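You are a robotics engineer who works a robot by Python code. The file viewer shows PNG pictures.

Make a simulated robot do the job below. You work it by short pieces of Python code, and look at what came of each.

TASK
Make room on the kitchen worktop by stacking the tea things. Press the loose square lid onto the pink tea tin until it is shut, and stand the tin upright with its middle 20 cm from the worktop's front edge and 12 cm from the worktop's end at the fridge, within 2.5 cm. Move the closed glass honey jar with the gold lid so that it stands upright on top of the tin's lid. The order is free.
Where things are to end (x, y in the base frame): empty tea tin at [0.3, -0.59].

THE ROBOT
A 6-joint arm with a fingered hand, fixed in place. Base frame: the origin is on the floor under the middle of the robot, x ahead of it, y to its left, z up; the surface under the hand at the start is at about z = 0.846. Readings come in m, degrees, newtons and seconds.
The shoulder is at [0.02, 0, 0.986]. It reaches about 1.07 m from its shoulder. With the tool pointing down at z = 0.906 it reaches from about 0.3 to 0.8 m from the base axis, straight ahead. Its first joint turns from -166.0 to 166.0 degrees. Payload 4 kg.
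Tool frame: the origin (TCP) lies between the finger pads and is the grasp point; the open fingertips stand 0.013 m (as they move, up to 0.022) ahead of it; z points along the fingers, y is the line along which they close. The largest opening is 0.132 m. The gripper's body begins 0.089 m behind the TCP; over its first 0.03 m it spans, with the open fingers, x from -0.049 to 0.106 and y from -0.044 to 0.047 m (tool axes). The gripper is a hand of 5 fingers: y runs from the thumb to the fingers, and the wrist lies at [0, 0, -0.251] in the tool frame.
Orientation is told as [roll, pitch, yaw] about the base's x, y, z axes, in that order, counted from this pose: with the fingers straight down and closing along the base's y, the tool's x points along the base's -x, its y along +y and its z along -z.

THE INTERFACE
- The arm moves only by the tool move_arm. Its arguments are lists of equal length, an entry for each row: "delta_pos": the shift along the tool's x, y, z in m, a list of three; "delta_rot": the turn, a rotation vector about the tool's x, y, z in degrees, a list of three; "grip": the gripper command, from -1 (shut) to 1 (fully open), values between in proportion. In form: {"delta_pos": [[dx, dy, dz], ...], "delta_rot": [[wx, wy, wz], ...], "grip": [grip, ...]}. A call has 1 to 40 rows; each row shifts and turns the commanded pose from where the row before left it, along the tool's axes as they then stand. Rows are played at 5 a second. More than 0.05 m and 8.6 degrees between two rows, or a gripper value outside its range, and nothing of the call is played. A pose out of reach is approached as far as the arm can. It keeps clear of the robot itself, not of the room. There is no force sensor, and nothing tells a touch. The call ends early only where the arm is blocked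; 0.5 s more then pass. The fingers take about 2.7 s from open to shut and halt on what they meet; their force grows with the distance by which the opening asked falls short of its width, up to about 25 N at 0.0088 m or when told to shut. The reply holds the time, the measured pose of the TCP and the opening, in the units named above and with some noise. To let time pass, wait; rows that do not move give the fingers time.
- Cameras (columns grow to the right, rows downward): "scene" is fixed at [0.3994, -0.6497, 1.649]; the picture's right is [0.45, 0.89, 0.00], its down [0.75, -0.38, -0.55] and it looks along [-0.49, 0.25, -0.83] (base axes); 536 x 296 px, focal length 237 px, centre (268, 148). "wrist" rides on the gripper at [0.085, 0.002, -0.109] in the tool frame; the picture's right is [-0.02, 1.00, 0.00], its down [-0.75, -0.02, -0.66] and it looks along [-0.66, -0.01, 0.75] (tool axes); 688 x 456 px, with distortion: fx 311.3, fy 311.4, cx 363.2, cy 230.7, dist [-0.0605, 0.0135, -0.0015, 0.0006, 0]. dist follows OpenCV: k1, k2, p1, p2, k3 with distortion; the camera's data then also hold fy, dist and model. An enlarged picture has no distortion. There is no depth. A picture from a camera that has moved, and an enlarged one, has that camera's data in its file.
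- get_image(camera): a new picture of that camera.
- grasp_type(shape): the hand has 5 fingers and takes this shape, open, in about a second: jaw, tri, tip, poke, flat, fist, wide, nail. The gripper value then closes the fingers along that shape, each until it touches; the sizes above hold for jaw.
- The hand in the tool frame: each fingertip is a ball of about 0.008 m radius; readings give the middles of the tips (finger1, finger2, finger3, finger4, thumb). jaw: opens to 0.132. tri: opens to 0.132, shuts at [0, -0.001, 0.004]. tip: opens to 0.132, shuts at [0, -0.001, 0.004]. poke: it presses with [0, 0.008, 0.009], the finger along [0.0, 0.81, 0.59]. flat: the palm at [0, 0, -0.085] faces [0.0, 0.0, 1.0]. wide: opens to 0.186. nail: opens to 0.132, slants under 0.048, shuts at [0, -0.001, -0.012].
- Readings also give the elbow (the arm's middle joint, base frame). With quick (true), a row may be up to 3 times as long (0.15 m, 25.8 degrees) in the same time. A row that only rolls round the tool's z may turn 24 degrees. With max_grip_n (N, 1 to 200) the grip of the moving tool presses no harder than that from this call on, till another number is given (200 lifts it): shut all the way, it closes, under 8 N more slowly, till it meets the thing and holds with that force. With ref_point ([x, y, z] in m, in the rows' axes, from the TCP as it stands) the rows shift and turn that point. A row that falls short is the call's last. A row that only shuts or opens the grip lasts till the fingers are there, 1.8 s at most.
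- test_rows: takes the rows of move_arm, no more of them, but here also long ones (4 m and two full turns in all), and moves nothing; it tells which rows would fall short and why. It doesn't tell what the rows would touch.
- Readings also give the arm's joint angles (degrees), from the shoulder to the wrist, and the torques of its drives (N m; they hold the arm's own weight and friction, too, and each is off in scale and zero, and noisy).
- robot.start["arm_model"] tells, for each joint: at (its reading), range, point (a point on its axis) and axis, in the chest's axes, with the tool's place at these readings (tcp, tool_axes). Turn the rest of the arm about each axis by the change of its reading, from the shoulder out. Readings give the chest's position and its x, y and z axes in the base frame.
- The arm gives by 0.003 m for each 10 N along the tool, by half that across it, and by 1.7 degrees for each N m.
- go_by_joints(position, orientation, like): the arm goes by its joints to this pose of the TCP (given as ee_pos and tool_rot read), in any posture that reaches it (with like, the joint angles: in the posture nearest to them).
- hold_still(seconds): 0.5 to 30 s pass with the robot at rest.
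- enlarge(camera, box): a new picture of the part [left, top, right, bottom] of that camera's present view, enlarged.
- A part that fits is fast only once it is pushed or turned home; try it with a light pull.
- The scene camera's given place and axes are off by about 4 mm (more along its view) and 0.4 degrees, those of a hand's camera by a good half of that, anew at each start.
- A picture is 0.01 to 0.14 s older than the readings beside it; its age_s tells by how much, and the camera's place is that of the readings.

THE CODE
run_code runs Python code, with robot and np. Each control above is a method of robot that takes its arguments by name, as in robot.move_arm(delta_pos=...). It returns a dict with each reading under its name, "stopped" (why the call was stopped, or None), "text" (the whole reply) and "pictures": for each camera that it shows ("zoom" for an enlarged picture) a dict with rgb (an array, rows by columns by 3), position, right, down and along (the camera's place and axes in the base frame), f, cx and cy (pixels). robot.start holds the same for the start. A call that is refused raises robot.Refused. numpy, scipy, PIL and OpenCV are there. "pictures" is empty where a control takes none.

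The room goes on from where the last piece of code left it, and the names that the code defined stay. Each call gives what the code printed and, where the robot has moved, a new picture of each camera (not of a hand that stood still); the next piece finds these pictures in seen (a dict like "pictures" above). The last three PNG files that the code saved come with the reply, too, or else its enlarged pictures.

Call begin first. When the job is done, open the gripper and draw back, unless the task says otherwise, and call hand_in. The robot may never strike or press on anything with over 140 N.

Request:
begin()

```text
The code runs in /workdir/runs/start0.
t: 0.0
ee_pos: [0.3368, -0.2886, 1.2236]
tool_rot: [-0.1, 0.0, 0.1]
finger_gap: 0.1319
shape: jaw
fingertips: [[0.035, 0.0736, 0.0053], [0.0127, 0.0744, 0.005], [-0.0124, 0.0736, 0.0051], [-0.0353, 0.0735, 0.0047], [-0.0001, -0.0766, 0.0026]]
joint angles: [42.9, 3.9, 0.0, 86.5, -2.3, 89.7, -130.6]
joint torques: [-0.05, -14.22, -0.35, -9.52, 0.01, 0.1, 0.0]
elbow: [0.0754, -0.0496, 1.4364]
chest position: [0.0002, 0.0003, 0.986]
chest axes: [[1.0, 0.0, 0.0], [0.0, 1.0, 0.0], [0.0, 0.0, 1.0]]
at 0 s; pictures: scene, wrist
```

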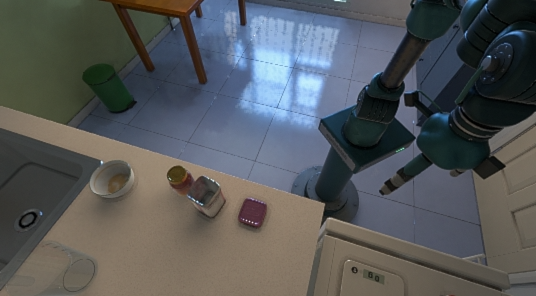

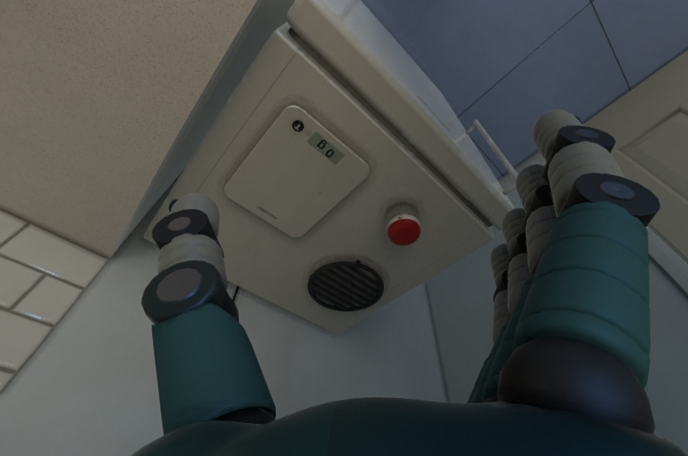

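```python
import json
s=robot.start
for k,v in s.items():
    if k!='pictures': print(k, v)
for c,p in s['pictures'].items():
    print(c,{k:(v if k!='rgb' else v.shape) for k,v in p.items()})
r=robot.enlarge(camera='scene',box=[150,150,290,240])
print(r['text'])
print({k:(v if k!='rgb' else v.shape) for k,v in r['pictures']['zoom'].items()})
r2=robot.enlarge(camera='scene',box=[0,100,360,296])
```

```text
stopped None
text t: 0.0
ee_pos: [0.3368, -0.2886, 1.2236]
tool_rot: [-0.1, 0.0, 0.1]
finger_gap: 0.1319
shape: jaw
fingertips: [[0.035, 0.0736, 0.0053], [0.0127, 0.0744, 0.005], [-0.0124, 0.0736, 0.0051], [-0.0353, 0.0735, 0.0047], [-0.0001, -0.0766, 0.0026]]
joint angles: [42.9, 3.9, 0.0, 86.5, -2.3, 89.7, -130.6]
joint torques: [-0.05, -14.22, -0.35, -9.52, 0.01, 0.1, 0.0]
elbow: [0.0754, -0.0496, 1.4364]
chest position: [0.0002, 0.0003, 0.986]
chest axes: [[1.0, 0.0, 0.0], [0.0, 1.0, 0.0], [0.0, 0.0, 1.0]]
t 0.0
ee_pos [0.3368, -0.2886, 1.2236]
tool_rot [-0.1, 0.0, 0.1]
finger_gap 0.1319
shape jaw
fingertips [[0.035, 0.0736, 0.0053], [0.0127, 0.0744, 0.005], [-0.0124, 0.0736, 0.0051], [-0.0353, 0.0735, 0.0047], [-0.0001, -0.0766, 0.0026]]
joint angles [42.9, 3.9, 0.0, 86.5, -2.3, 89.7, -130.6]
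joint torques [-0.05, -14.22, -0.35, -9.52, 0.01, 0.1, 0.0]
elbow [0.0754, -0.0496, 1.4364]
chest position [0.0002, 0.0003, 0.986]
chest axes [[1.0, 0.0, 0.0], [0.0, 1.0, 0.0], [0.0, 0.0, 1.0]]
arm_model {'at': [42.86, 3.86, 0.0, 86.49, -2.27, 89.65, -130.59], 'range': [[-164.0, 164.0], [-84.0, 118.0], [0.0, 0.0], [2.0, 147.0], [-84.0, 84.0], [-115.0, 115.0], [-172.0, 172.0]], 'point': [[0.02, 0.0, -0.1761], [0.02, 0.0, 0.0], [0.0267, -0.0062, 0.1361], [0.0719, -0.0482, 0.451], [0.2724, -0.2342, 0.4897], [0.3362, -0.2889, 0.4892], [0.3362, -0.2889, 0.4192]], 'axis': [[0.0, 0.0, -1.0], [0.6802, 0.733, 0.0], [0.0, 0.0, 0.0], [0.6802, 0.733, 0.0], [-0.0044, 0.0041, -1.0], [0.6506, 0.7594, 0.0002], [0.0002, 0.0001, -1.0]], 'slides': [False, False, False, False, False, False, False], 'tcp': [0.3363, -0.2889, 0.2378], 'tool_axes': [[-1.0, 0.0, -0.0002], [0.0, 1.0, 0.0001], [0.0002, 0.0001, -1.0]]}
scene {'position': array([ 0.3994, -0.6497,  1.649 ]), 'right': array([0.4496, 0.8932, 0.    ]), 'down': array([ 0.7458, -0.3754, -0.5503]), 'along': array([-0.4915,  0.2474, -0.835 ]), 'f': 237.4, 'cx': 268.0, 'cy': 148.0, 'age_s': 0.029, 'rgb': (296, 536, 3)}
wrist {'position': array([ 0.2503, -0.2872,  1.3335]), 'right': array([ 2.160e-02,  9.998e-01, -3.000e-04]), 'down': array([ 0.7527, -0.016 ,  0.6581]), 'along': array([ 0.658 , -0.0144, -0.7529]), 'f': 311.3, 'cx': 363.2, 'cy': 230.7, 'fy': 311.4, 'dist': array([-0.0605,  0.0135, -0.0015,  0.0006,  0.    ]), 'model': 'radial', 'age_s': 0.05, 'rgb': (456, 688, 3)}
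3.29 times; it has an f, cx and cy of its own
{'position': array([ 0.3994, -0.6497,  1.649 ]), 'right': array([0.4496, 0.8932, 0.    ]), 'down': array([ 0.7458, -0.3754, -0.5503]), 'along': array([-0.4915,  0.2474, -0.835 ]), 'f': 780.8, 'cx': 425.9, 'cy': -6.6, 'age_s': 0.029, 'rgb': (296, 536, 3)}
at 0 s; pictures: 002_zoom.png, 003_zoom.png
```

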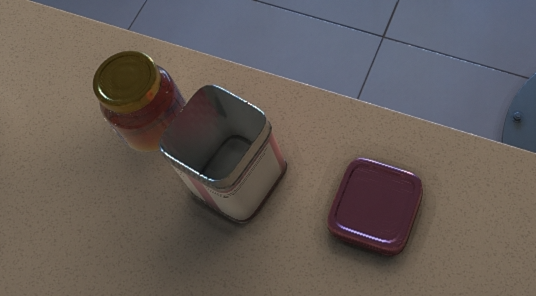

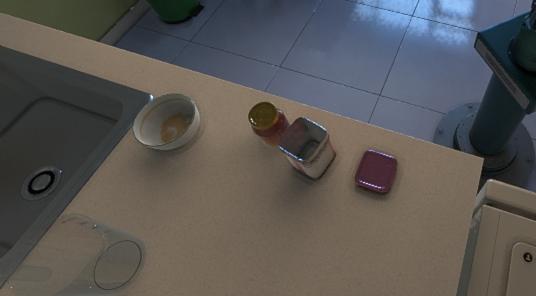

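```python
import cv2
from PIL import Image
from scipy.spatial.transform import Rotation as Rot
def ray(p,u,v):
    if 'dist' in p and p.get('dist') is not None:
        K=np.array([[p['f'],0,p['cx']],[0,p.get('fy',p['f']),p['cy']],[0,0,1]])
        x,y=cv2.undistortPoints(np.array([[[u,v]]],float),K,np.array(p['dist'],float))[0,0]
    else:
        x=(u-p['cx'])/p['f']; y=(v-p['cy'])/p.get('fy',p['f'])
    d=np.array(p['along'])+x*np.array(p['right'])+y*np.array(p['down'])
    return np.array(p['position']),d/np.linalg.norm(d)
def hit(p,u,v,z):
    o,d=ray(p,u,v); return o+d*(z-o[2])/d[2]
def proj(p,X):
    X=np.atleast_2d(np.array(X,float))-np.array(p['position'])
    x=X@p['right']/(X@p['along']); y=X@p['down']/(X@p['along'])
    if 'dist' in p and p.get('dist') is not None:
        k1,k2,p1,p2,k3=p['dist']; r2=x*x+y*y; k=1+k1*r2+k2*r2**2+k3*r2**3
        x,y=x*k+2*p1*x*y+p2*(r2+2*x*x), y*k+p1*(r2+2*y*y)+2*p2*x*y
    return np.stack([p['cx']+p['f']*x,p['cy']+p.get('fy',p['f'])*y],1)
def tri(obs):
    A=np.zeros((3,3));b=np.zeros(3)
    R=[ray(*o) for o in obs]
    for o,d in R:
        M=np.eye(3)-np.outer(d,d);A+=M;b+=M@o
    X=np.linalg.solve(A,b)
    return X,[np.linalg.norm(np.cross(X-o,d)) for o,d in R]
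np.set_printoptions(precision=4,suppress=True)
S0=s['pictures']['scene']; Z0=r['pictures']['zoom']; W0=s['pictures']['wrist']
for z in (0.846,0.9):
    print(z)
    for n,(u,v) in dict(corner=(324,203),edgeL=(0,106),end=(307,295)).items(): print(n,hit(S0,u,v,z))
    for n,(u,v) in dict(lid=(376,206),tinb=(243,222),tinb2=(287,168),jar=(148,135)).items(): print(n,hit(Z0,u,v,z))
    for n,(u,v) in dict(backcorner=(108,258),e=(258,0)).items(): print(n,hit(W0,u,v,z))
```

```text
0.846
corner [ 0.222  -0.3401  0.846 ]
edgeL [-0.8318 -1.4058  0.846 ]
end [ 0.4296 -0.5393  0.846 ]
lid [ 0.1408 -0.5779  0.846 ]
tinb [ 0.0943 -0.7075  0.846 ]
tinb2 [ 0.0602 -0.6459  0.846 ]
jar [-0.0441 -0.7687  0.846 ]
backcorner [ 0.7499 -0.8994  0.846 ]
e [ 0.2789 -0.4239  0.846 ]
0.9
corner [ 0.2339 -0.3609  0.9   ]
edgeL [-0.749  -1.3549  0.9   ]
end [ 0.4275 -0.5467  0.9   ]
lid [ 0.1582 -0.5827  0.9   ]
tinb [ 0.1148 -0.7036  0.9   ]
tinb2 [ 0.083  -0.6461  0.9   ]
jar [-0.0143 -0.7607  0.9   ]
backcorner [ 0.6946 -0.8316  0.9   ]
e [ 0.2758 -0.4088  0.9   ]
at 0 s; pictures: none, as the robot has not moved
```

```python
R0=np.diag([-1.,1,-1])
def Rof(rpy): return Rot.from_euler('xyz',rpy,degrees=True).as_matrix()@R0
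def rpyof(R): return Rot.from_matrix(R@R0.T).as_euler('xyz',degrees=True)
class St: pass
st=St(); st.p=np.array(s['ee_pos']); st.R=Rof([0,0,0]); st.g=1.0; st.last=s
def rows_to(p0,Ra,p1,Rb,step=0.03,astep=6.,n=None):
    rv=Rot.from_matrix(Ra.T@Rb).as_rotvec()
    if n is None: n=max(1,int(np.ceil(np.linalg.norm(p1-p0)/step-1e-9)),int(np.ceil(np.degrees(np.linalg.norm(rv))/astep-1e-9)))
    dp=[];dr=[];R=Ra.copy()
    for i in range(n):
        dp.append((R.T@((p1-p0)/n)).tolist()); dr.append(np.degrees(rv/n).tolist())
        R=R@Rot.from_rotvec(rv/n).as_matrix()
    return dp,dr
def show(r):
    print('t',r['t'],'pos',r['ee_pos'],'rot',r['tool_rot'],'gap',r['finger_gap'],'stopped',r['stopped'])
    print('   j',r['joint angles'],'tq',r['joint torques'])
def go(p=None,rpy=None,g=None,step=0.03,astep=6.,n=None,quiet=False,R=None,**kw):
    p1=st.p.copy() if p is None else np.array(p,float)
    Rb=R if R is not None else (st.R if rpy is None else Rof(rpy))
    if g is None: g=st.g
    dp,dr=rows_to(st.p,st.R,p1,Rb,step,astep,n)
    for i in range(0,len(dp),40):
        r=robot.move_arm(delta_pos=dp[i:i+40],delta_rot=dr[i:i+40],grip=[g]*len(dp[i:i+40]),**kw)
        if r['stopped']: break
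    st.g=g; st.last=r
    if r['stopped']:
        print(r['text']); st.p=np.array(r['ee_pos']); st.R=Rof(r['tool_rot'])
    else:
        st.p=p1; st.R=Rb
    if not quiet: show(r)
    return r
def test(p,rpy,p0=None,Ra=None):
    dp,dr=rows_to(st.p,st.R,np.array(p,float),Rof(rpy),0.045,8)
    r=robot.test_rows(delta_pos=dp,delta_rot=dr,grip=[st.g]*len(dp)); print(r['text']); return r
test([0.14,-0.45,1.2],[0,0,-100])
r=go([0.14,-0.45,1.2],[0,0,-100])
print(r['text']); print(r['pictures'].keys())
```

```text
every row is in reach
fingertips at the last pose, as now bent (base frame): [[0.219, -0.429, 1.195], [0.215, -0.451, 1.195], [0.21, -0.475, 1.195], [0.206, -0.497, 1.195], [0.065, -0.437, 1.197]]
t 3.9 pos [0.1382, -0.4508, 1.1991] rot [0.0, 0.2, -100.1] gap 0.1319 stopped None
   j [75.7, 8.5, 0.0, 84.5, -2.3, 87.2, -63.3] tq [-0.75, -17.39, -0.33, -9.5, -0.02, 0.04, -0.03]
t: 3.9
ee_pos: [0.1382, -0.4508, 1.1991]
tool_rot: [0.0, 0.2, -100.1]
finger_gap: 0.1319
shape: jaw
fingertips: [[0.035, 0.0736, 0.0053], [0.0127, 0.0744, 0.005], [-0.0124, 0.0736, 0.0051], [-0.0353, 0.0735, 0.0047], [-0.0001, -0.0766, 0.0026]]
joint angles: [75.7, 8.5, 0.0, 84.5, -2.3, 87.2, -63.3]
joint torques: [-0.75, -17.39, -0.33, -9.5, -0.02, 0.04, -0.03]
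elbow: [0.0496, -0.1059, 1.4328]
joints allow a turn about the tool's z of: [240.0, -110.0]
chest position: [0.0002, 0.0003, 0.986]
chest axes: [[1.0, 0.0, 0.0], [0.0, 1.0, 0.0], [0.0, 0.0, 1.0]]
dict_keys([])
at 4 s; pictures: scene, wrist
```

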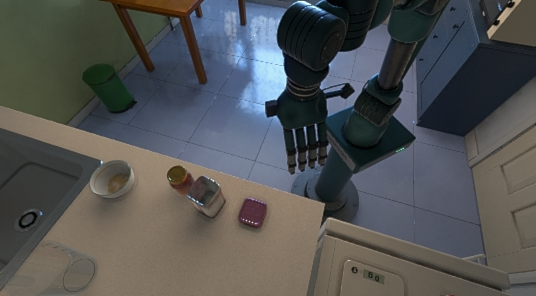

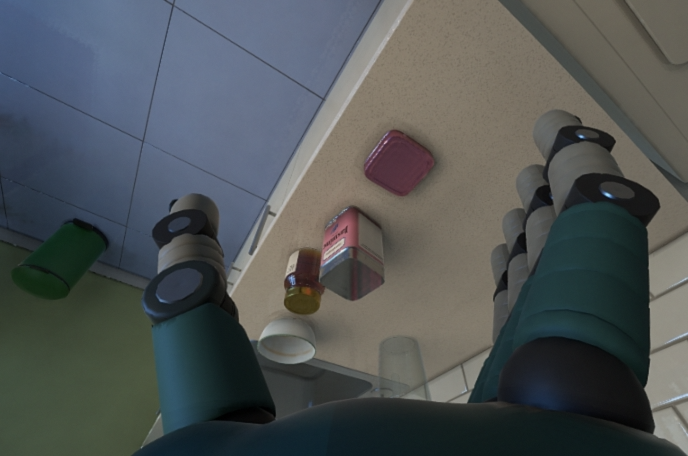

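```python
W1=seen['wrist']; S1=seen['scene']
print({k:v for k,v in W1.items() if k!='rgb'})
def zoom(cam,box):
    return robot.enlarge(camera=cam,box=box)['pictures']['zoom']
A1=zoom('wrist',[330,115,470,210])
A2=zoom('wrist',[250,195,420,320])
A3=zoom('scene',[160,160,240,222])
```

```text
{'position': array([ 0.1536, -0.367 ,  1.3085]), 'right': array([ 0.9807, -0.1956, -0.0003]), 'down': array([-0.1474, -0.7403,  0.6559]), 'along': array([-0.1286, -0.6433, -0.7549]), 'f': 311.3, 'cx': 363.2, 'cy': 230.7, 'fy': 311.4, 'dist': array([-0.0605,  0.0135, -0.0015,  0.0006,  0.    ]), 'model': 'radial', 'age_s': 0.04}
at 4 s; pictures: 007_zoom.png, 008_zoom.png, 009_zoom.png
```

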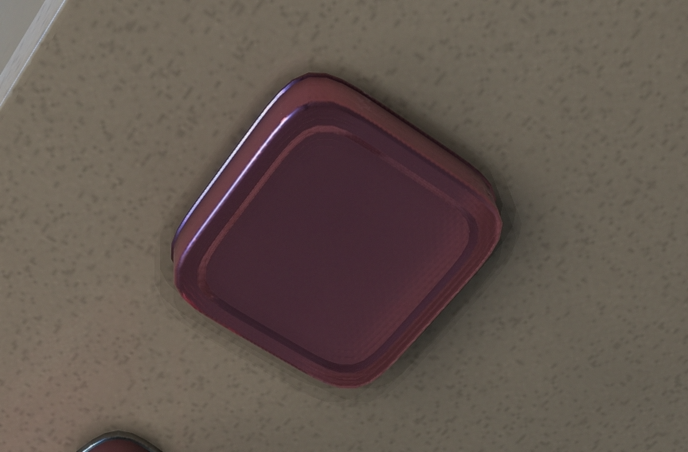

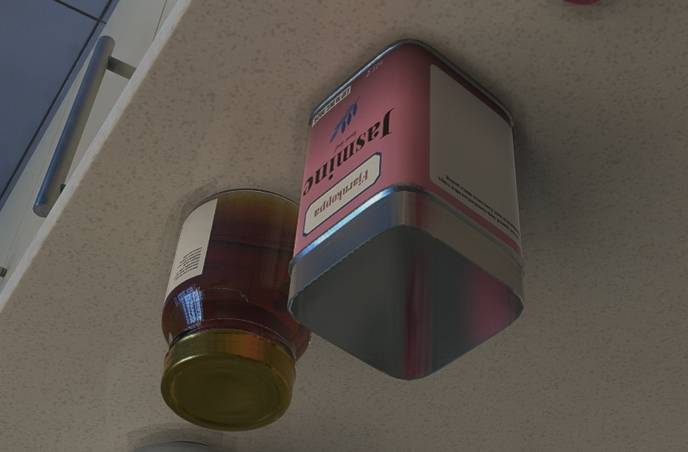

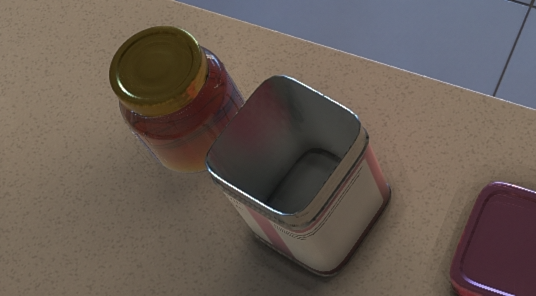

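```python
print('lid',tri([(A1,338,243),(Z0,376,203)]))
print('jar',tri([(A2,226,390),(A3,158,68)]))
print('tin',tri([(A2,406,301),(A3,283,144)]))
test([0.13,-0.58,1.17],[0,0,-130])
```

```text
lid (array([ 0.1622, -0.5847,  0.9261]), [np.float64(0.001958487047391427), np.float64(0.001958487047391406)])
jar (array([-0.018 , -0.7471,  1.0131]), [np.float64(0.003922047754574785), np.float64(0.003922047754574936)])
tin (array([ 0.0741, -0.6926,  1.0241]), [np.float64(0.00220945232688483), np.float64(0.002209452326884689)])
every row is in reach
fingertips at the last pose, as now bent (base frame): [[0.209, -0.601, 1.164], [0.194, -0.619, 1.164], [0.179, -0.637, 1.164], [0.164, -0.655, 1.164], [0.071, -0.531, 1.166]]
at 4 s; pictures: scene, wrist
```

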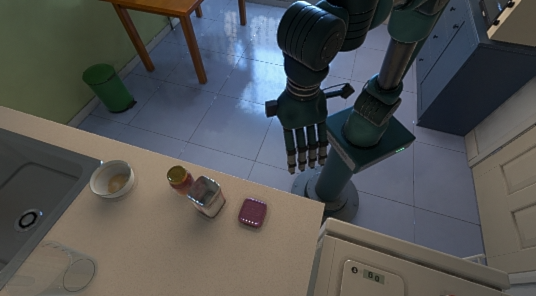

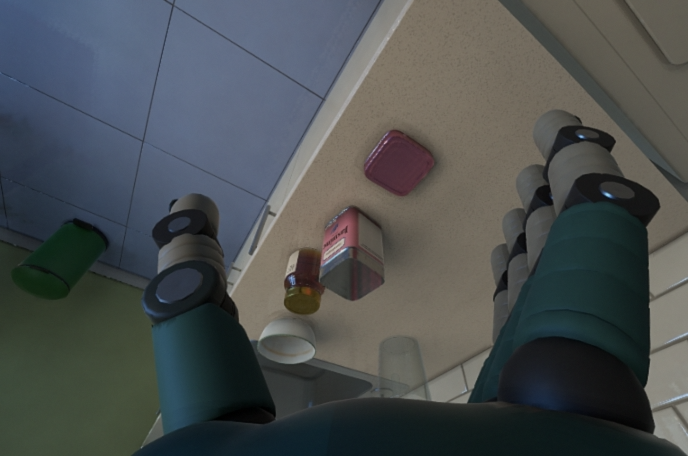

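```python
r=go([0.16,-0.60,1.13],[0,0,-135])
robot.hold_still(seconds=0.5)
W2=robot.get_image(camera='wrist')['pictures']['wrist']
def zat(cam,P,X,half):
    u,v=proj(P,X)[0]; h,w=P['rgb'].shape[:2]
    hx=half*w/h
    l=int(np.clip(u-hx,0,w-2*hx)); t=int(np.clip(v-half,0,h-2*half))
    return zoom(cam,[l,t,int(l+2*hx),int(t+2*half)])
B1=zat('wrist',W2,[0.162,-0.585,0.92],65)
B2=zat('wrist',W2,[0.074,-0.69,0.97],85)
B3=zat('wrist',W2,[-0.018,-0.747,0.97],65)
```

```text
t 5.6 pos [0.1562, -0.5973, 1.1284] rot [0.1, -0.1, -135.1] gap 0.1319 stopped None
   j [77.0, 28.8, 0.0, 65.2, 0.3, 86.0, -32.2] tq [-0.24, -27.39, -0.68, -9.55, 0.08, -0.05, -0.04]
at 6 s; pictures: scene, wrist, 015_zoom.png, 016_zoom.png, 017_zoom.png
```

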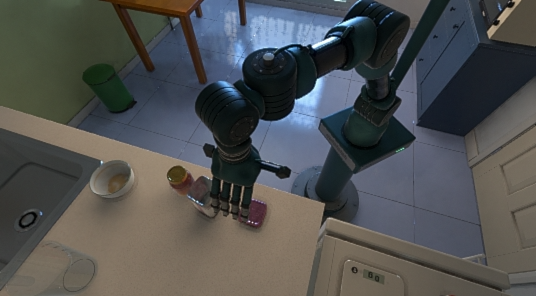

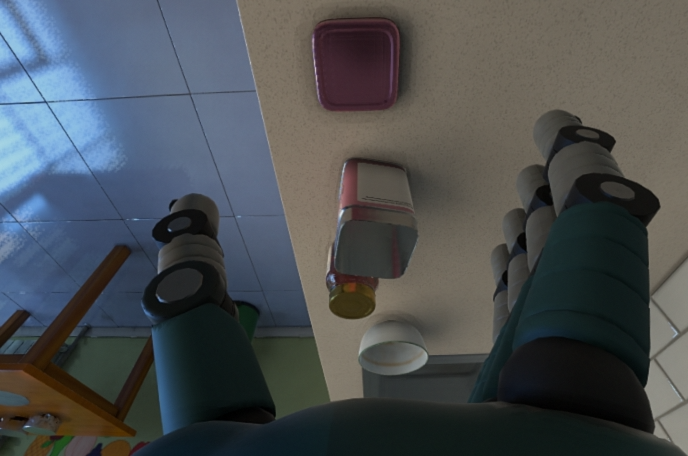

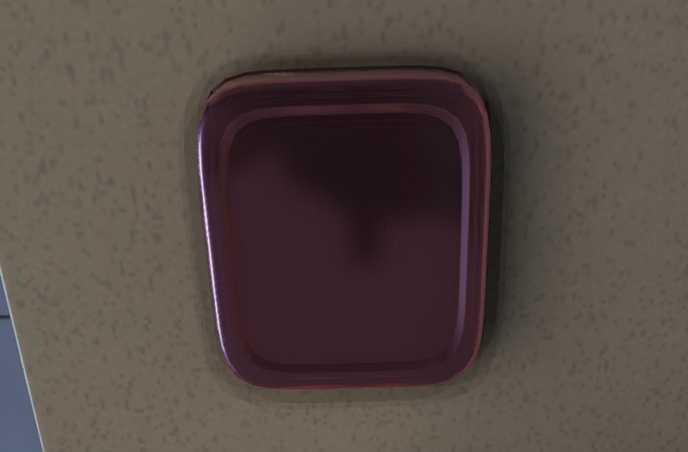

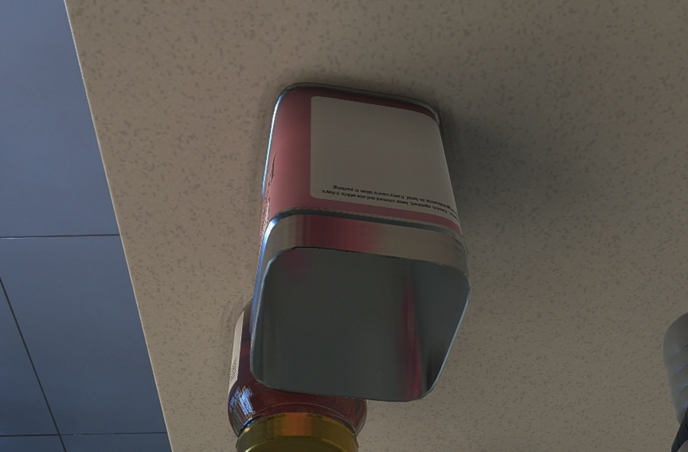

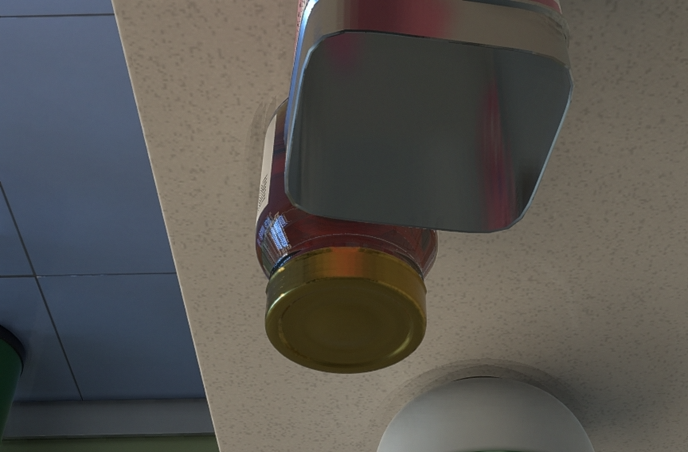

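```python
r=robot.hold_still(seconds=0.5); show(r); print(st.p)
def ortho(P,c,half,z,res=0.0003,yaw=0):
    n=int(2*half/res); a=(np.arange(n)-n/2+0.5)*res
    U,V=np.meshgrid(a,-a); cy,sy=np.cos(np.radians(yaw)),np.sin(np.radians(yaw))
    X=np.stack([c[0]+cy*U-sy*V,c[1]+sy*U+cy*V,np.full_like(U,z)],-1).reshape(-1,3)
    uv=proj(P,X).reshape(n,n,2).astype(np.float32)
    return cv2.remap(P['rgb'],uv[...,0],uv[...,1],cv2.INTER_LINEAR)
def hp(im):
    g=cv2.cvtColor(im,cv2.COLOR_RGB2GRAY).astype(np.float32); return cv2.GaussianBlur(g,(0,0),1.5)-cv2.GaussianBlur(g,(0,0),8)
for c in ([0.20,-0.635],[0.125,-0.535]):
  for z in np.arange(0.895,0.92,0.005):
    a=hp(ortho(A1,c,0.02,z)); b=hp(ortho(B1,c,0.02,z))
    m=cv2.matchTemplate(a,b[30:-30,30:-30],cv2.TM_CCOEFF_NORMED); _,mx,_,l=cv2.minMaxLoc(m)
    print(c,round(z,3),round(mx,2),(np.array(l)-30)*0.3)
print('lid',tri([(A1,338,243),(B1,347,243)]))
print('jar',tri([(A2,226,390),(B3,345,326)]))
print('tin',tri([(A2,406,301),(B2,358,328)]))
```

```text
t 6.6 pos [0.1563, -0.5969, 1.1286] rot [0.2, -0.2, -135.0] gap 0.1319 stopped None
   j [76.9, 28.7, 0.0, 65.4, 0.4, 85.8, -32.4] tq [-0.22, -27.24, -0.58, -9.63, 0.02, 0.05, -0.03]
[ 0.16 -0.6   1.13]
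[0.2, -0.635] 0.895 0.55 [1.2 8.4]
[0.2, -0.635] 0.9 0.58 [0.3 6.6]
[0.2, -0.635] 0.905 0.62 [-0.3  4.5]
[0.2, -0.635] 0.91 0.65 [-1.2  2.7]
[0.2, -0.635] 0.915 0.68 [-2.1  0.6]
[0.2, -0.635] 0.92 0.76 [-3.  -1.2]
[0.125, -0.535] 0.895 0.82 [2.1 9. ]
[0.125, -0.535] 0.9 0.94 [1.2 7.2]
[0.125, -0.535] 0.905 0.95 [0.  5.1]
[0.125, -0.535] 0.91 0.97 [-0.9  2.7]
[0.125, -0.535] 0.915 0.97 [-2.1  0.6]
[0.125, -0.535] 0.92 0.98 [-3.  -1.5]
lid (array([ 0.1607, -0.586 ,  0.9255]), [np.float64(0.0002640551457027473), np.float64(0.0002640551457025746)])
jar (array([-0.0238, -0.7527,  1.0106]), [np.float64(0.00036197976988589967), np.float64(0.000361979769886076)])
tin (array([ 0.0712, -0.6973,  1.0211]), [np.float64(0.00018974442875321882), np.float64(0.0001897444287531385)])
at 7 s; pictures: scene, wrist
```

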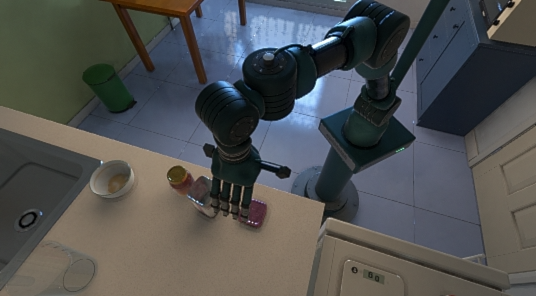

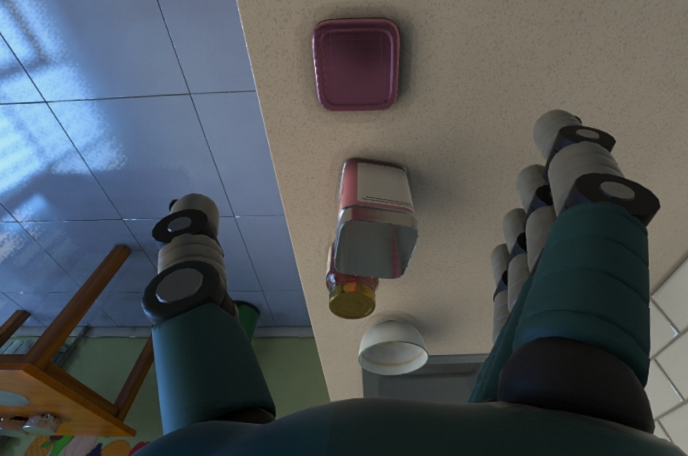

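```python
def meas(n=4):
    ps=[];Rs=[]
    for i in range(n):
        r=robot.hold_still(seconds=0.5); ps.append(r['ee_pos']); Rs.append(Rof(r['tool_rot']))
    st.last=r
    return np.mean(ps,0),Rot.from_matrix(np.array(Rs)).mean().as_matrix()
p,R=meas(); print(p,rpyof(R))
r=go([0.16,-0.60,1.13]); p,R=meas(); print(p,rpyof(R))
r=go([0.16,-0.60,1.15]); p,R=meas(); print(p,rpyof(R))
r=go([0.16,-0.60,1.13]); p,R=meas(); print(p,rpyof(R))
r=go([0.18,-0.60,1.13]); p,R=meas(); print(p,rpyof(R))
r=go([0.16,-0.60,1.13]); p,R=meas(); print(p,rpyof(R))
```

```text
[ 0.1563 -0.597   1.1286] [   0.2   -0.2 -135. ]
t 8.9 pos [0.1563, -0.5969, 1.1286] rot [0.2, -0.2, -135.0] gap 0.1319 stopped None
   j [76.9, 28.7, 0.0, 65.4, 0.4, 85.8, -32.4] tq [-0.34, -27.19, -0.48, -9.5, 0.06, -0.02, -0.04]
[ 0.1563 -0.597   1.1286] [   0.2   -0.2 -135. ]
t 11.5 pos [0.1585, -0.6003, 1.1484] rot [0.2, -0.2, -135.0] gap 0.1319 stopped None
   j [76.9, 29.2, 0.0, 61.3, 0.5, 89.4, -32.4] tq [-0.75, -26.91, -0.57, -9.17, 0.08, 0.04, -0.08]
[ 0.1586 -0.6003  1.1479] [   0.2   -0.2 -135. ]
t 14.1 pos [0.1592, -0.6009, 1.1296] rot [0.1, -0.1, -135.0] gap 0.1319 stopped None
   j [76.9, 29.2, 0.0, 64.4, 0.5, 86.3, -32.4] tq [0.27, -27.62, -0.45, -9.4, -0.06, -0.04, 0.04]
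[ 0.1589 -0.6008  1.1299] [   0.2   -0.2 -135. ]
t 16.7 pos [0.1801, -0.5997, 1.1291] rot [0.1, -0.2, -135.0] gap 0.1319 stopped None
   j [74.8, 29.9, 0.0, 63.1, 1.2, 86.9, -31.1] tq [0.38, -27.88, -0.5, -9.31, 0.01, -0.07, -0.02]
[ 0.1798 -0.5998  1.129 ] [   0.2   -0.2 -135. ]
t 19.4 pos [0.1594, -0.6005, 1.1291] rot [0.1, 0.0, -135.0] gap 0.1319 stopped None
   j [76.9, 29.3, 0.0, 64.4, -0.2, 86.2, -31.8] tq [-0.6, -27.33, -0.5, -10.02, 0.02, 0.08, -0.03]
[ 0.1596 -0.6004  1.1293] [   0.1   -0.1 -135.1]
at 21 s; pictures: scene, wrist
```

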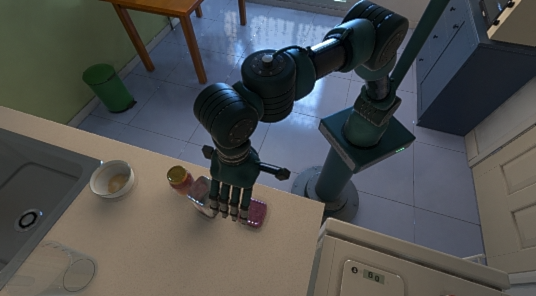

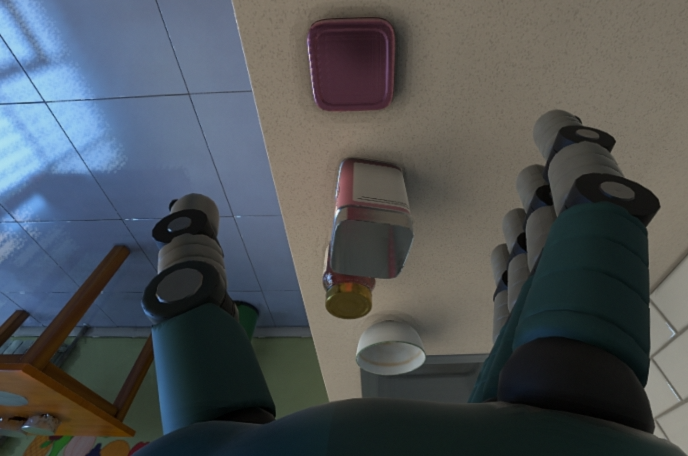

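```python
def view(boxes=((172,0,516,228),)):
    p,R=meas(2)
    W=robot.get_image(camera='wrist')['pictures']['wrist']
    Z=[zoom('wrist',list(b)) for b in boxes]
    return dict(p=p,R=R,W=W,Z=Z)
V=[]
Q=np.array([0.21,-0.62])
for yaw,z,ahead in [(-135,1.10,0.09),(-180,1.10,0.06),(-225,1.10,0.05),(-90,1.10,0.08),(-45,1.10,0.04),(-90,1.16,0.14)]:
    d=np.array([np.cos(np.radians(yaw)),np.sin(np.radians(yaw))])
    p=np.r_[Q-ahead*d,z]
    if yaw==-90 and z<1.15: go(rpy=[0,0,-150],quiet=True)
    go(p,[0,0,yaw])
    V.append(view())
im=np.vstack([np.hstack([cv2.resize(V[i+3*j]['W']['rgb'],(516,342)) for i in range(3)]) for j in range(2)])
Image.fromarray(im).save('views.png')
for v in V:
    W=v['W']; Rc=np.array([W['right'],W['down'],W['along']]).T
    print(v['R'].T@(W['position']-v['p']), Rot.from_matrix(v['R'].T@Rc).as_rotvec(degrees=True))
```

```text
t 22.9 pos [0.2737, -0.5573, 1.0979] rot [0.0, -0.3, -135.0] gap 0.1319 stopped None
   j [65.4, 28.5, 0.0, 70.5, 0.9, 81.0, -21.3] tq [0.37, -27.63, -0.53, -9.19, 0.05, -0.1, -0.04]
t 25.8 pos [0.2711, -0.6202, 1.0992] rot [-0.2, 0.0, 179.8] gap 0.1319 stopped None
   j [67.6, 38.2, 0.0, 52.9, 3.1, 89.2, 19.6] tq [-0.41, -31.63, -0.59, -9.12, 0.08, -0.1, -0.07]
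t 29.1 pos [0.2456, -0.6539, 1.0992] rot [-0.1, 0.1, 134.8] gap 0.1319 stopped None
   j [70.7, 42.6, 0.0, 44.7, 2.2, 92.7, 62.2] tq [0.23, -33.43, -0.62, -9.53, 0.13, -0.07, -0.06]
t 35.6 pos [0.2086, -0.5399, 1.1] rot [0.2, -0.1, -90.1] gap 0.1319 stopped None
   j [70.8, 22.9, 0.0, 79.7, -0.5, 77.2, -70.2] tq [0.62, -23.62, -0.36, -9.41, 0.09, 0.09, -0.08]
t 38.6 pos [0.1813, -0.5919, 1.0977] rot [0.2, 0.0, -44.9] gap 0.1319 stopped None
   j [75.0, 28.9, 0.0, 69.8, -1.3, 81.4, -118.8] tq [-0.32, -27.7, -0.55, -9.07, 0.04, 0.01, -0.09]
t 41.7 pos [0.2073, -0.4801, 1.1579] rot [0.0, 0.2, -90.2] gap 0.1319 stopped None
   j [68.7, 15.0, 0.0, 82.0, -0.9, 83.1, -67.6] tq [-0.01, -20.2, -0.44, -9.81, 0.02, 0.13, -0.04]
[ 0.0845  0.0016 -0.1099] [-31.8577 -32.4689  86.9151]
[ 0.0839  0.0032 -0.1104] [-32.0962 -32.655   86.8581]
[ 0.0853  0.0033 -0.109 ] [-31.9339 -32.5538  86.9495]
[ 0.0833  0.0032 -0.1083] [-31.9356 -32.5923  86.8722]
[ 0.0841  0.0011 -0.1099] [-31.9674 -32.5911  86.8802]
[ 0.0854  0.0026 -0.1103] [-31.9766 -32.5572  86.7936]
at 43 s; pictures: scene, wrist, views.png
```

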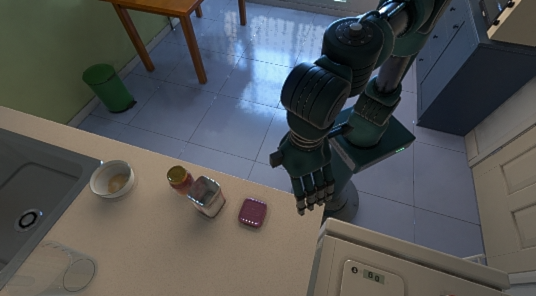

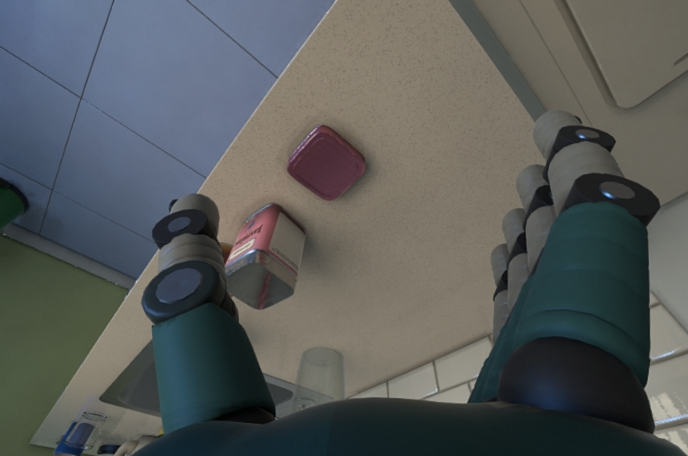

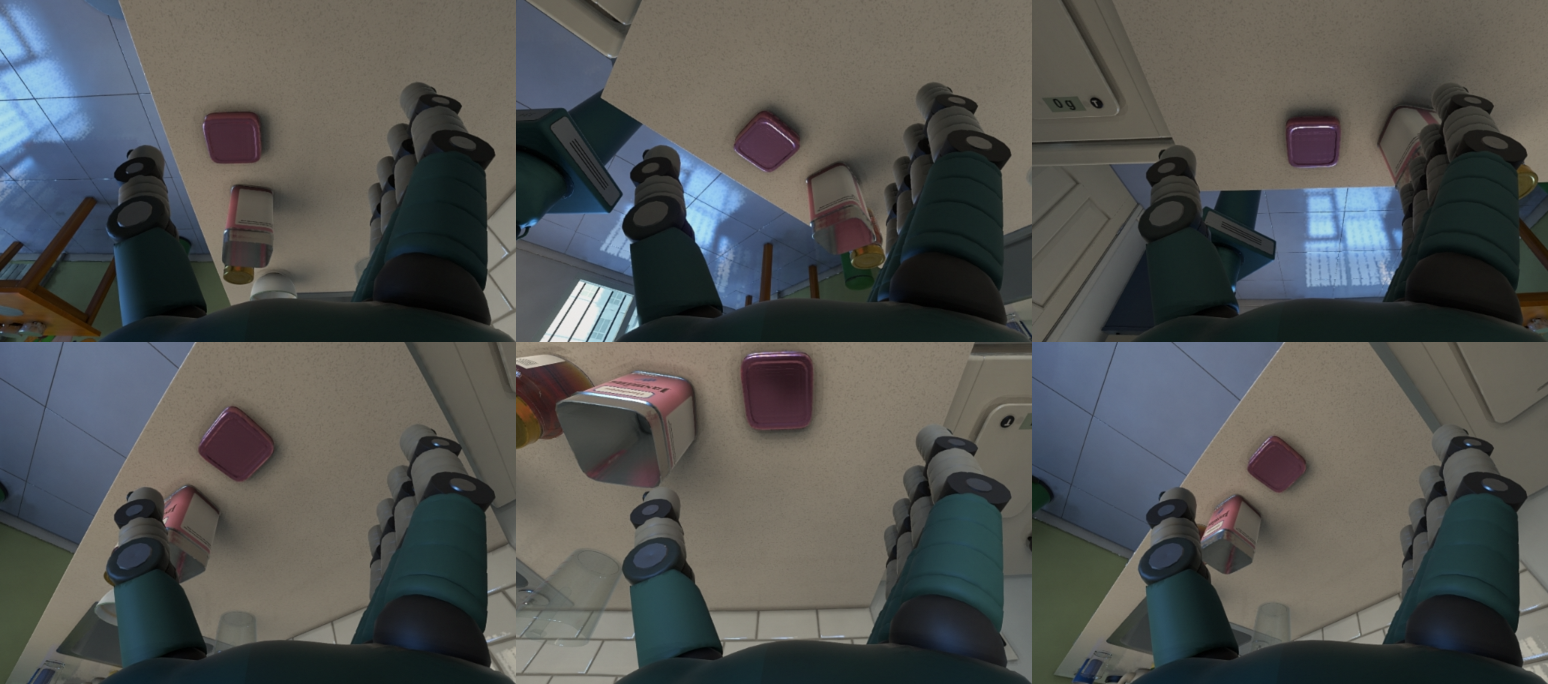

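```python
from scipy.optimize import least_squares
z0=0.91
def inside(P,X,m=25):
    uv=proj(P,X); h,w=P['rgb'].shape[:2]
    return np.all((uv[:,0]>m)&(uv[:,0]<w-m)&(uv[:,1]>m)&(uv[:,1]<h-m))
ZS=[v['Z'][0] for v in V]
tracks=[]
res=0.0004
for x in np.arange(0.12,0.37,0.02):
  for y in np.arange(-0.76,-0.44,0.02):
    if np.hypot(x-0.161,y+0.586)<0.07 or np.hypot(x-0.071,y+0.697)<0.09: continue
    X=np.array([[x,y,z0]])
    ids=[i for i,P in enumerate(ZS) if inside(P,X,35)]
    if len(ids)<2: continue
    ids.sort(key=lambda i:np.linalg.norm(ZS[i]['position']-X[0]))
    T=hp(ortho(ZS[ids[0]],(x,y),0.024,z0,res))[30:-30,30:-30]
    tr={ids[0]:proj(ZS[ids[0]],X)[0]}
    for i in ids[1:]:
        a=hp(ortho(ZS[i],(x,y),0.024,z0,res))
        m=cv2.matchTemplate(a,T,cv2.TM_CCOEFF_NORMED); _,mx,_,l=cv2.minMaxLoc(m)
        if mx<0.6 or min(l)<1 or max(l)>58: continue
        def sub(a,b,c): return 0.5*(a-c)/(a-2*b+c)
        du=l[0]-30+sub(*m[l[1],l[0]-1:l[0]+2]); dv=l[1]-30+sub(*m[l[1]-1:l[1]+2,l[0]])
        tr[i]=proj(ZS[i],[[x+du*res,y-dv*res,z0]])[0]
    if len(tr)>=2: tracks.append(tr)
print(len(tracks),[sum(i in t for t in tracks) for i in range(6)])
def corr(P,c,extra=None):
    Rc=np.array([P['right'],P['down'],P['along']]).T
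    Q=dict(P); pos=P['position']+Rc@c[:3]; Rn=Rc@Rot.from_rotvec(c[3:6]).as_matrix()
    if extra is not None:
        pos=pos+extra[:3]; Rn=Rot.from_rotvec(extra[3:]).as_matrix()@Rn
    Q['position']=pos; Q['right'],Q['down'],Q['along']=Rn.T
    return Q
def resid(x):
    Ps=[corr(P,x[:6],x[7+6*i:13+6*i]) for i,P in enumerate(ZS)]
    out=[]
    for t in tracks:
        H=np.array([hit(Ps[i],*uv,x[6])[:2] for i,uv in t.items()])
        out.append(((H-H.mean(0))/0.0003).ravel())
    out.append(x[:3]/0.0025); out.append(x[3:6]/np.radians(0.25))
    e=x[7:].reshape(-1,6); out.append((e[:,:3]/0.0006).ravel()); out.append((e[:,3:]/np.radians(0.08)).ravel())
    return np.concatenate(out)
x0=np.zeros(7+36); x0[6]=z0
sol=least_squares(resid,x0,loss='soft_l1',x_scale=0.001)
x=sol.x; print(x[:3],np.degrees(x[3:6]),x[6],np.median(np.abs(sol.fun)))
print(x[7:].reshape(-1,6)*[1000,1000,1000,57,57,57])
print(np.sqrt(np.diag(np.linalg.inv(sol.jac.T@sol.jac)))[:7])
CAL=x[:6].copy(); ZT=x[6]; EX=x[7:].reshape(-1,6)
```

```text
125 [93, 105, 94, 73, 81, 92]
[-0.0016  0.      0.    ] [0.1406 0.3616 0.2178] 0.9109778373678298 0.048958565837947665
[[-0.537  -0.3499  0.2603 -0.0213  0.0452 -0.006 ]
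 [ 0.5097  0.025  -0.0033 -0.0135 -0.0447  0.0147]
 [ 0.0062  0.0488 -0.1795 -0.0434  0.006   0.0394]
 [-0.563   0.6508 -0.3976  0.008   0.0191 -0.006 ]
 [ 0.0823  0.1071  0.2131  0.0064 -0.0156 -0.0216]
 [ 0.4029 -0.3749  0.0676 -0.0091  0.0008 -0.0163]]
[0.001  0.0018 0.002  0.0009 0.004  0.0046 0.0033]
at 43 s; pictures: none, as the robot has not moved
```

```python
C=lambda P: corr(P,CAL)
print('lid',tri([(C(A1),338,243),(C(B1),347,243)]))
print('jar',tri([(C(A2),226,390),(C(B3),345,326)]))
print('tin',tri([(C(A2),406,301),(C(B2),358,328)]))
def grid(im,half,res,step=0.01):
    im=np.clip(255*(im/255.)**0.6,0,255).astype(np.uint8).copy(); n=im.shape[0]
    for k in np.arange(-int(half/step),int(half/step)+1):
        q=int(round(n/2+k*step/res-0.5))
        for j in np.arange(-int(half/step),int(half/step)+1):
            w=int(round(n/2+j*step/res-0.5)); cv2.circle(im,(q,w),1,(0,255,0) if k and j else (255,255,0),-1)
    return im
VZ=[corr(v['Z'][0],CAL,EX[i]) for i,v in enumerate(V)]
VW=[C(v['W']) for v in V]
ims=[grid(ortho(P,(0.1607,-0.586),0.05,0.927,0.00025,yaw=45),0.05,0.00025) for P in [C(B1),C(A1),VZ[0],VZ[2],VZ[3],VZ[4]]]
Image.fromarray(np.vstack([np.hstack(ims[:3]),np.hstack(ims[3:])])).save('lid.png')
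ims=[grid(ortho(P,(0.0712,-0.697),0.05,1.022,0.00025,yaw=45),0.05,0.00025) for P in [C(B2),C(A2),VW[0],VW[1],VW[4],VW[5]]]
Image.fromarray(np.vstack([np.hstack(ims[:3]),np.hstack(ims[3:])])).save('tin.png')
```

```text
lid (array([ 0.162 , -0.586 ,  0.9246]), [np.float64(0.000119757999518742), np.float64(0.00011975799951878826)])
jar (array([-0.0226, -0.7522,  1.0096]), [np.float64(0.00013596292184962), np.float64(0.0001359629218495689)])
tin (array([ 0.0721, -0.6967,  1.0207]), [np.float64(0.00017693608383024002), np.float64(0.00017693608382991072)])
at 43 s; pictures: lid.png, tin.png
```

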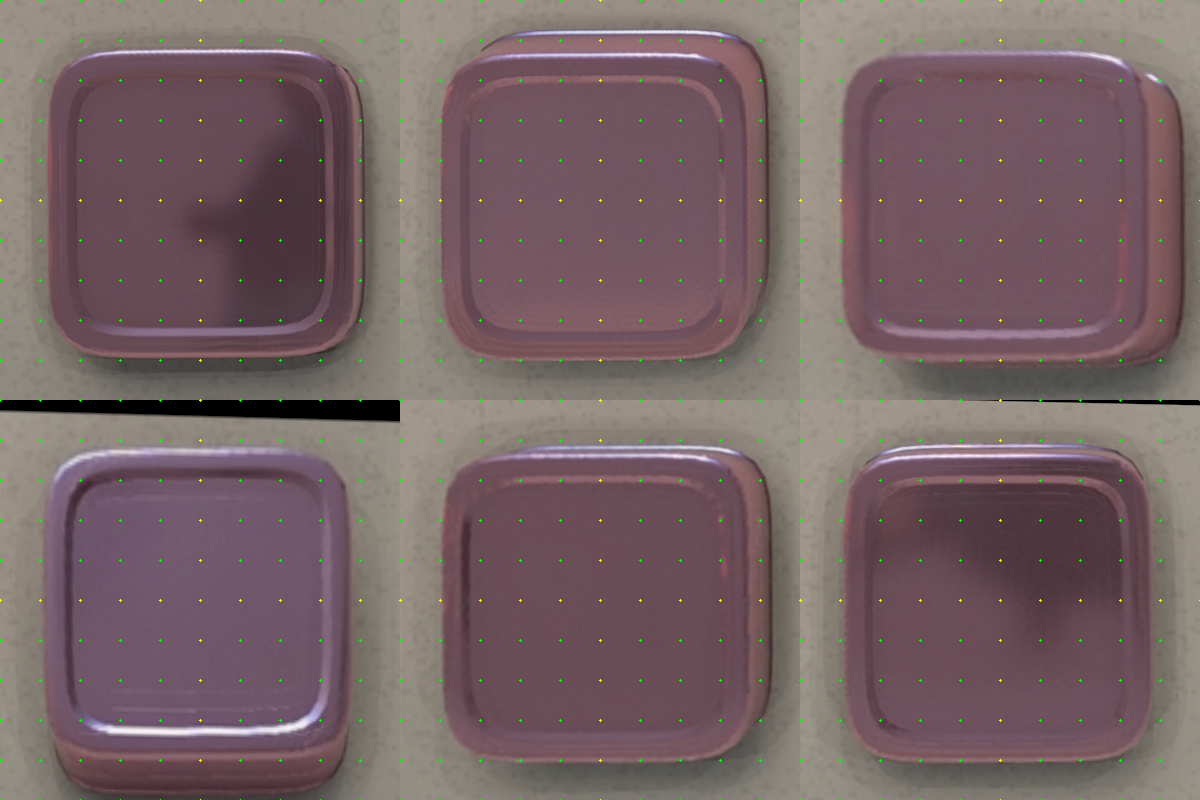

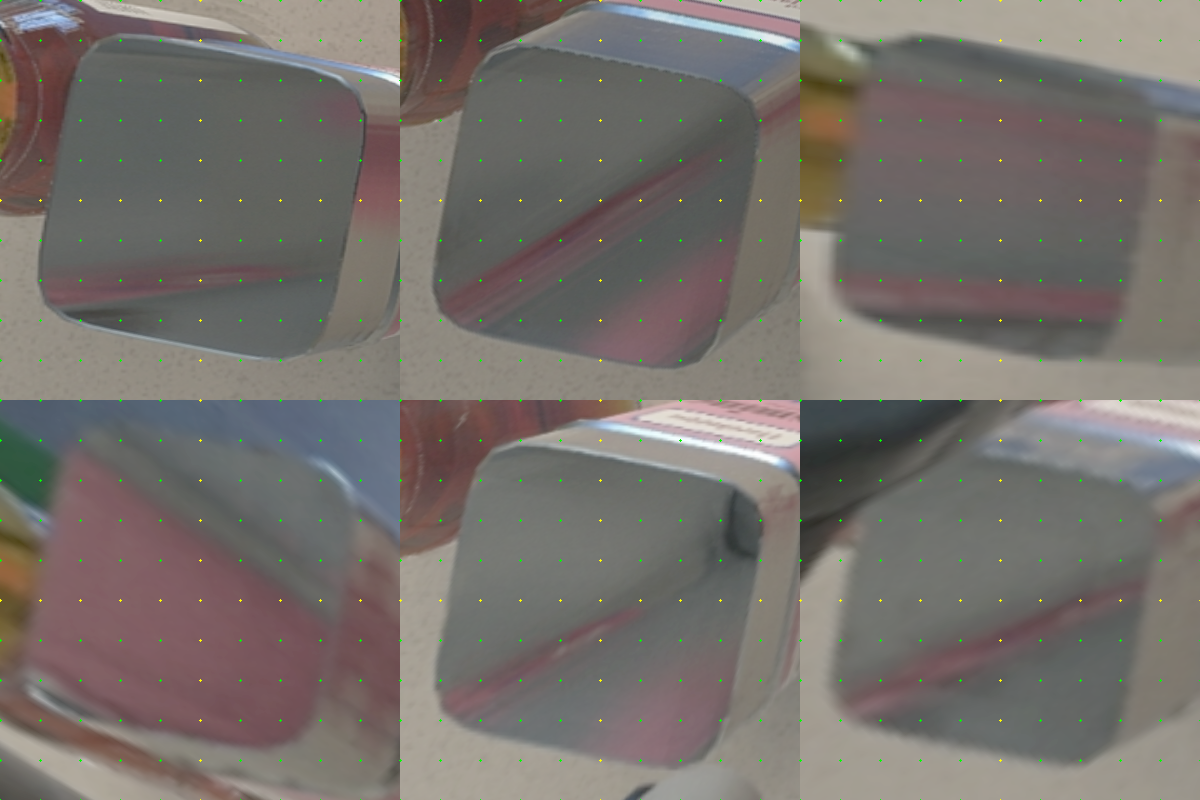

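```python
P=VW[1]
def edgepts(P,a,b,n=20,w=8):
    g=cv2.GaussianBlur(P['rgb'].astype(np.float32),(0,0),0.7); a=np.array(a,float);b=np.array(b,float)
    d=(b-a)/np.linalg.norm(b-a); nn=np.array([-d[1],d[0]]); out=[]
    for t in np.linspace(0,1,n):
        ss=np.arange(-w,w+0.01,0.25); q=(a+(b-a)*t+ss[:,None]*nn).astype(np.float32)
        v=cv2.remap(g,q[None,:,0].copy(),q[None,:,1].copy(),cv2.INTER_LINEAR)[0]
        k=np.argmax(np.linalg.norm(v[4:]-v[:-4],axis=1))+2; out.append(q[k])
    return np.array(out)
def line(X):
    c=X.mean(0); d=np.linalg.svd(X-c)[2][0]; return c,d
F=np.array([hit(P,*q,ZT)[:2] for q in edgepts(P,(124,135),(380,290))]); E=np.array([hit(P,*q,ZT)[:2] for q in edgepts(P,(120,120),(165,6))])
cf,df=line(F); ce,de=line(E); t=np.linalg.solve(np.c_[df,-de],ce-cf); corner=cf+t[0]*df
df*=np.sign(-df[0]); de*=np.sign(de[0]); print(corner,np.degrees(np.arctan2(df[1],df[0])),np.degrees(np.arctan2(de[1],de[0])),'target',corner+0.12*df+0.2*de)
for sh in ['tri','jaw']:
    r=robot.grasp_type(shape=sh)
    for g in [1,0.6,0.4,0.2,0.0,-0.3,-1]:
        r=go(g=g,quiet=True); r=robot.hold_still(seconds=0.5); print(sh,g,r['finger_gap'],r['fingertips'])
    go(g=1,quiet=True); robot.hold_still(seconds=1)
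```

```text
[ 0.2379 -0.3655] -134.93810336427117 -44.76643376563739 target [ 0.2952 -0.5913]
tri 1 0.132 [[0.0347, 0.1028, -0.0121], [0.0127, 0.0744, 0.005], [-0.0124, 0.0736, 0.0051], [-0.0354, 0.1024, -0.0118], [-0.0001, -0.0766, 0.0026]]
tri 0.6 0.1031 [[0.0348, 0.1017, -0.0115], [0.0115, 0.0612, 0.0051], [-0.0122, 0.0612, 0.005], [-0.0351, 0.1018, -0.0114], [0.0002, -0.0631, 0.0032]]
tri 0.4 0.0928 [[0.0348, 0.1004, -0.0103], [0.0118, 0.0535, 0.0055], [-0.0121, 0.0547, 0.0061], [-0.0352, 0.1007, -0.01], [0.0001, -0.0565, 0.0028]]
tri 0.2 0.0792 [[0.0351, 0.101, -0.0104], [0.0121, 0.0465, 0.0067], [-0.0121, 0.0469, 0.0063], [-0.0356, 0.1025, -0.0122], [-0.0001, -0.0505, 0.0029]]
tri 0.0 0.0661 [[0.0348, 0.1003, -0.01], [0.012, 0.0416, 0.0051], [-0.012, 0.0408, 0.0047], [-0.035, 0.1022, -0.0119], [-0.0004, -0.0433, 0.003]]
tri -0.3 0.046 [[0.035, 0.1023, -0.0122], [0.0127, 0.031, 0.0046], [-0.0121, 0.0303, 0.0055], [-0.0345, 0.1027, -0.0127], [0.0, -0.033, 0.0019]]
tri -1 0.0 [[0.0356, 0.0927, -0.0039], [0.0115, 0.0002, 0.0037], [-0.0112, -0.0003, 0.0044], [-0.0353, 0.0932, -0.0048], [0.0, -0.0049, 0.0017]]
jaw 1 0.1322 [[0.035, 0.0739, 0.0057], [0.012, 0.0744, 0.005], [-0.0118, 0.0736, 0.005], [-0.0352, 0.0738, 0.0052], [-0.0008, -0.0755, 0.0036]]
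jaw 0.6 0.1053 [[0.0359, 0.0614, 0.0053], [0.0119, 0.0599, 0.0048], [-0.0115, 0.0604, 0.0046], [-0.0347, 0.0613, 0.0046], [0.0006, -0.0629, 0.0027]]
jaw 0.4 0.0928 [[0.0355, 0.0543, 0.0046], [0.012, 0.0545, 0.0051], [-0.0122, 0.0538, 0.0046], [-0.0355, 0.0533, 0.0043], [-0.0002, -0.0572, 0.0031]]
jaw 0.2 0.0792 [[0.0349, 0.0472, 0.0047], [0.0118, 0.047, 0.0052], [-0.0114, 0.0461, 0.0049], [-0.035, 0.047, 0.0055], [0.0, -0.0502, 0.0031]]
jaw 0.0 0.0656 [[0.0344, 0.0402, 0.0048], [0.0114, 0.0414, 0.0046], [-0.012, 0.04, 0.0051], [-0.0353, 0.041, 0.0055], [0.0005, -0.0427, 0.0026]]
jaw -0.3 0.0461 [[0.0346, 0.0304, 0.0047], [0.0125, 0.0314, 0.0042], [-0.0126, 0.0314, 0.005], [-0.0347, 0.031, 0.0056], [0.0002, -0.0325, 0.0025]]
jaw -1 0.0 [[0.0355, -0.0059, 0.0009], [0.0117, 0.0041, 0.0051], [-0.0125, 0.0038, 0.0054], [-0.0353, -0.0059, 0.0008], [-0.0005, -0.0009, -0.0008]]
at 75 s; pictures: scene, wrist
```

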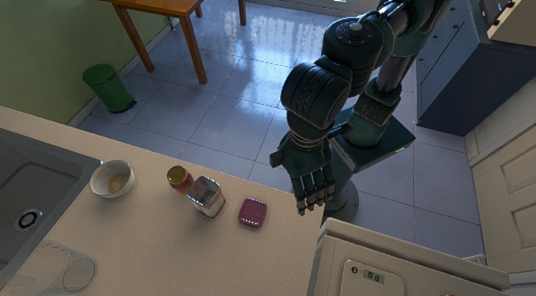

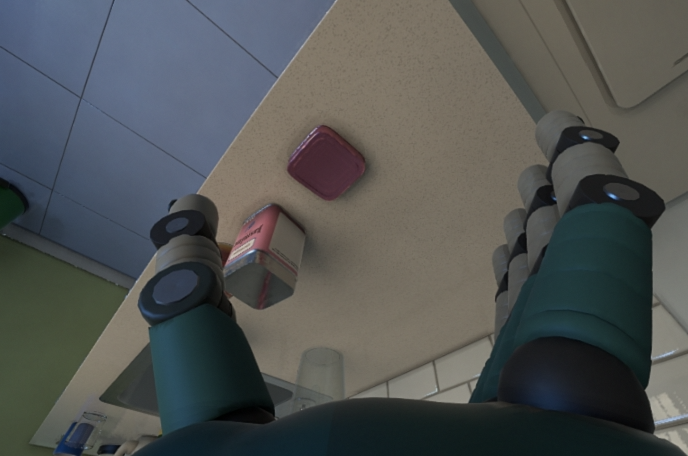

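```python
def settle(p,rpy=None,tol=0.0008,it=3,R=None):
    p=np.array(p,float)
    for i in range(it):
        m,Rm=meas(2); e=p-m
        if np.linalg.norm(e)<tol: break
        go(st.p+0.7*e,quiet=True)
    else: m,Rm=meas(2)
    print('settled',m,rpyof(Rm),'cmd',st.p); return m,Rm
TIN=np.array([0.0715,-0.697]); yaw=-145.5
Rt=Rof([0,0,yaw]); off=Rt@np.array([0,0.0015,0])
go(np.r_[TIN,1.12]+off,[0,0,yaw],step=0.025)
go(np.r_[TIN,1.06]+off,step=0.015)
m,Rm=meas(2); print(m,rpyof(Rm))
T1=C(zoom('wrist',[200,60,520,290]))
Image.fromarray(grid(ortho(T1,TIN,0.06,1.023,0.0002,yaw=34.5),0.06,0.0002)).save('t.png')
```

```text
t 78.1 pos [0.0698, -0.7001, 1.1213] rot [0.0, 0.0, -145.7] gap 0.1312 stopped None
   j [85.8, 46.6, 0.0, 32.9, 0.4, 100.5, -30.5] tq [0.19, -33.01, -0.49, -8.72, 0.02, -0.02, -0.03]
t 79.4 pos [0.0719, -0.6985, 1.0593] rot [-0.1, 0.0, -145.6] gap 0.1312 stopped None
   j [85.9, 43.4, 0.0, 49.3, -0.3, 87.4, -29.9] tq [0.28, -33.33, -0.57, -9.91, 0.08, -0.05, -0.06]
[ 0.0717 -0.6987  1.0596] [   0.    -0.1 -145.6]
at 80 s; pictures: scene, wrist, t.png
```

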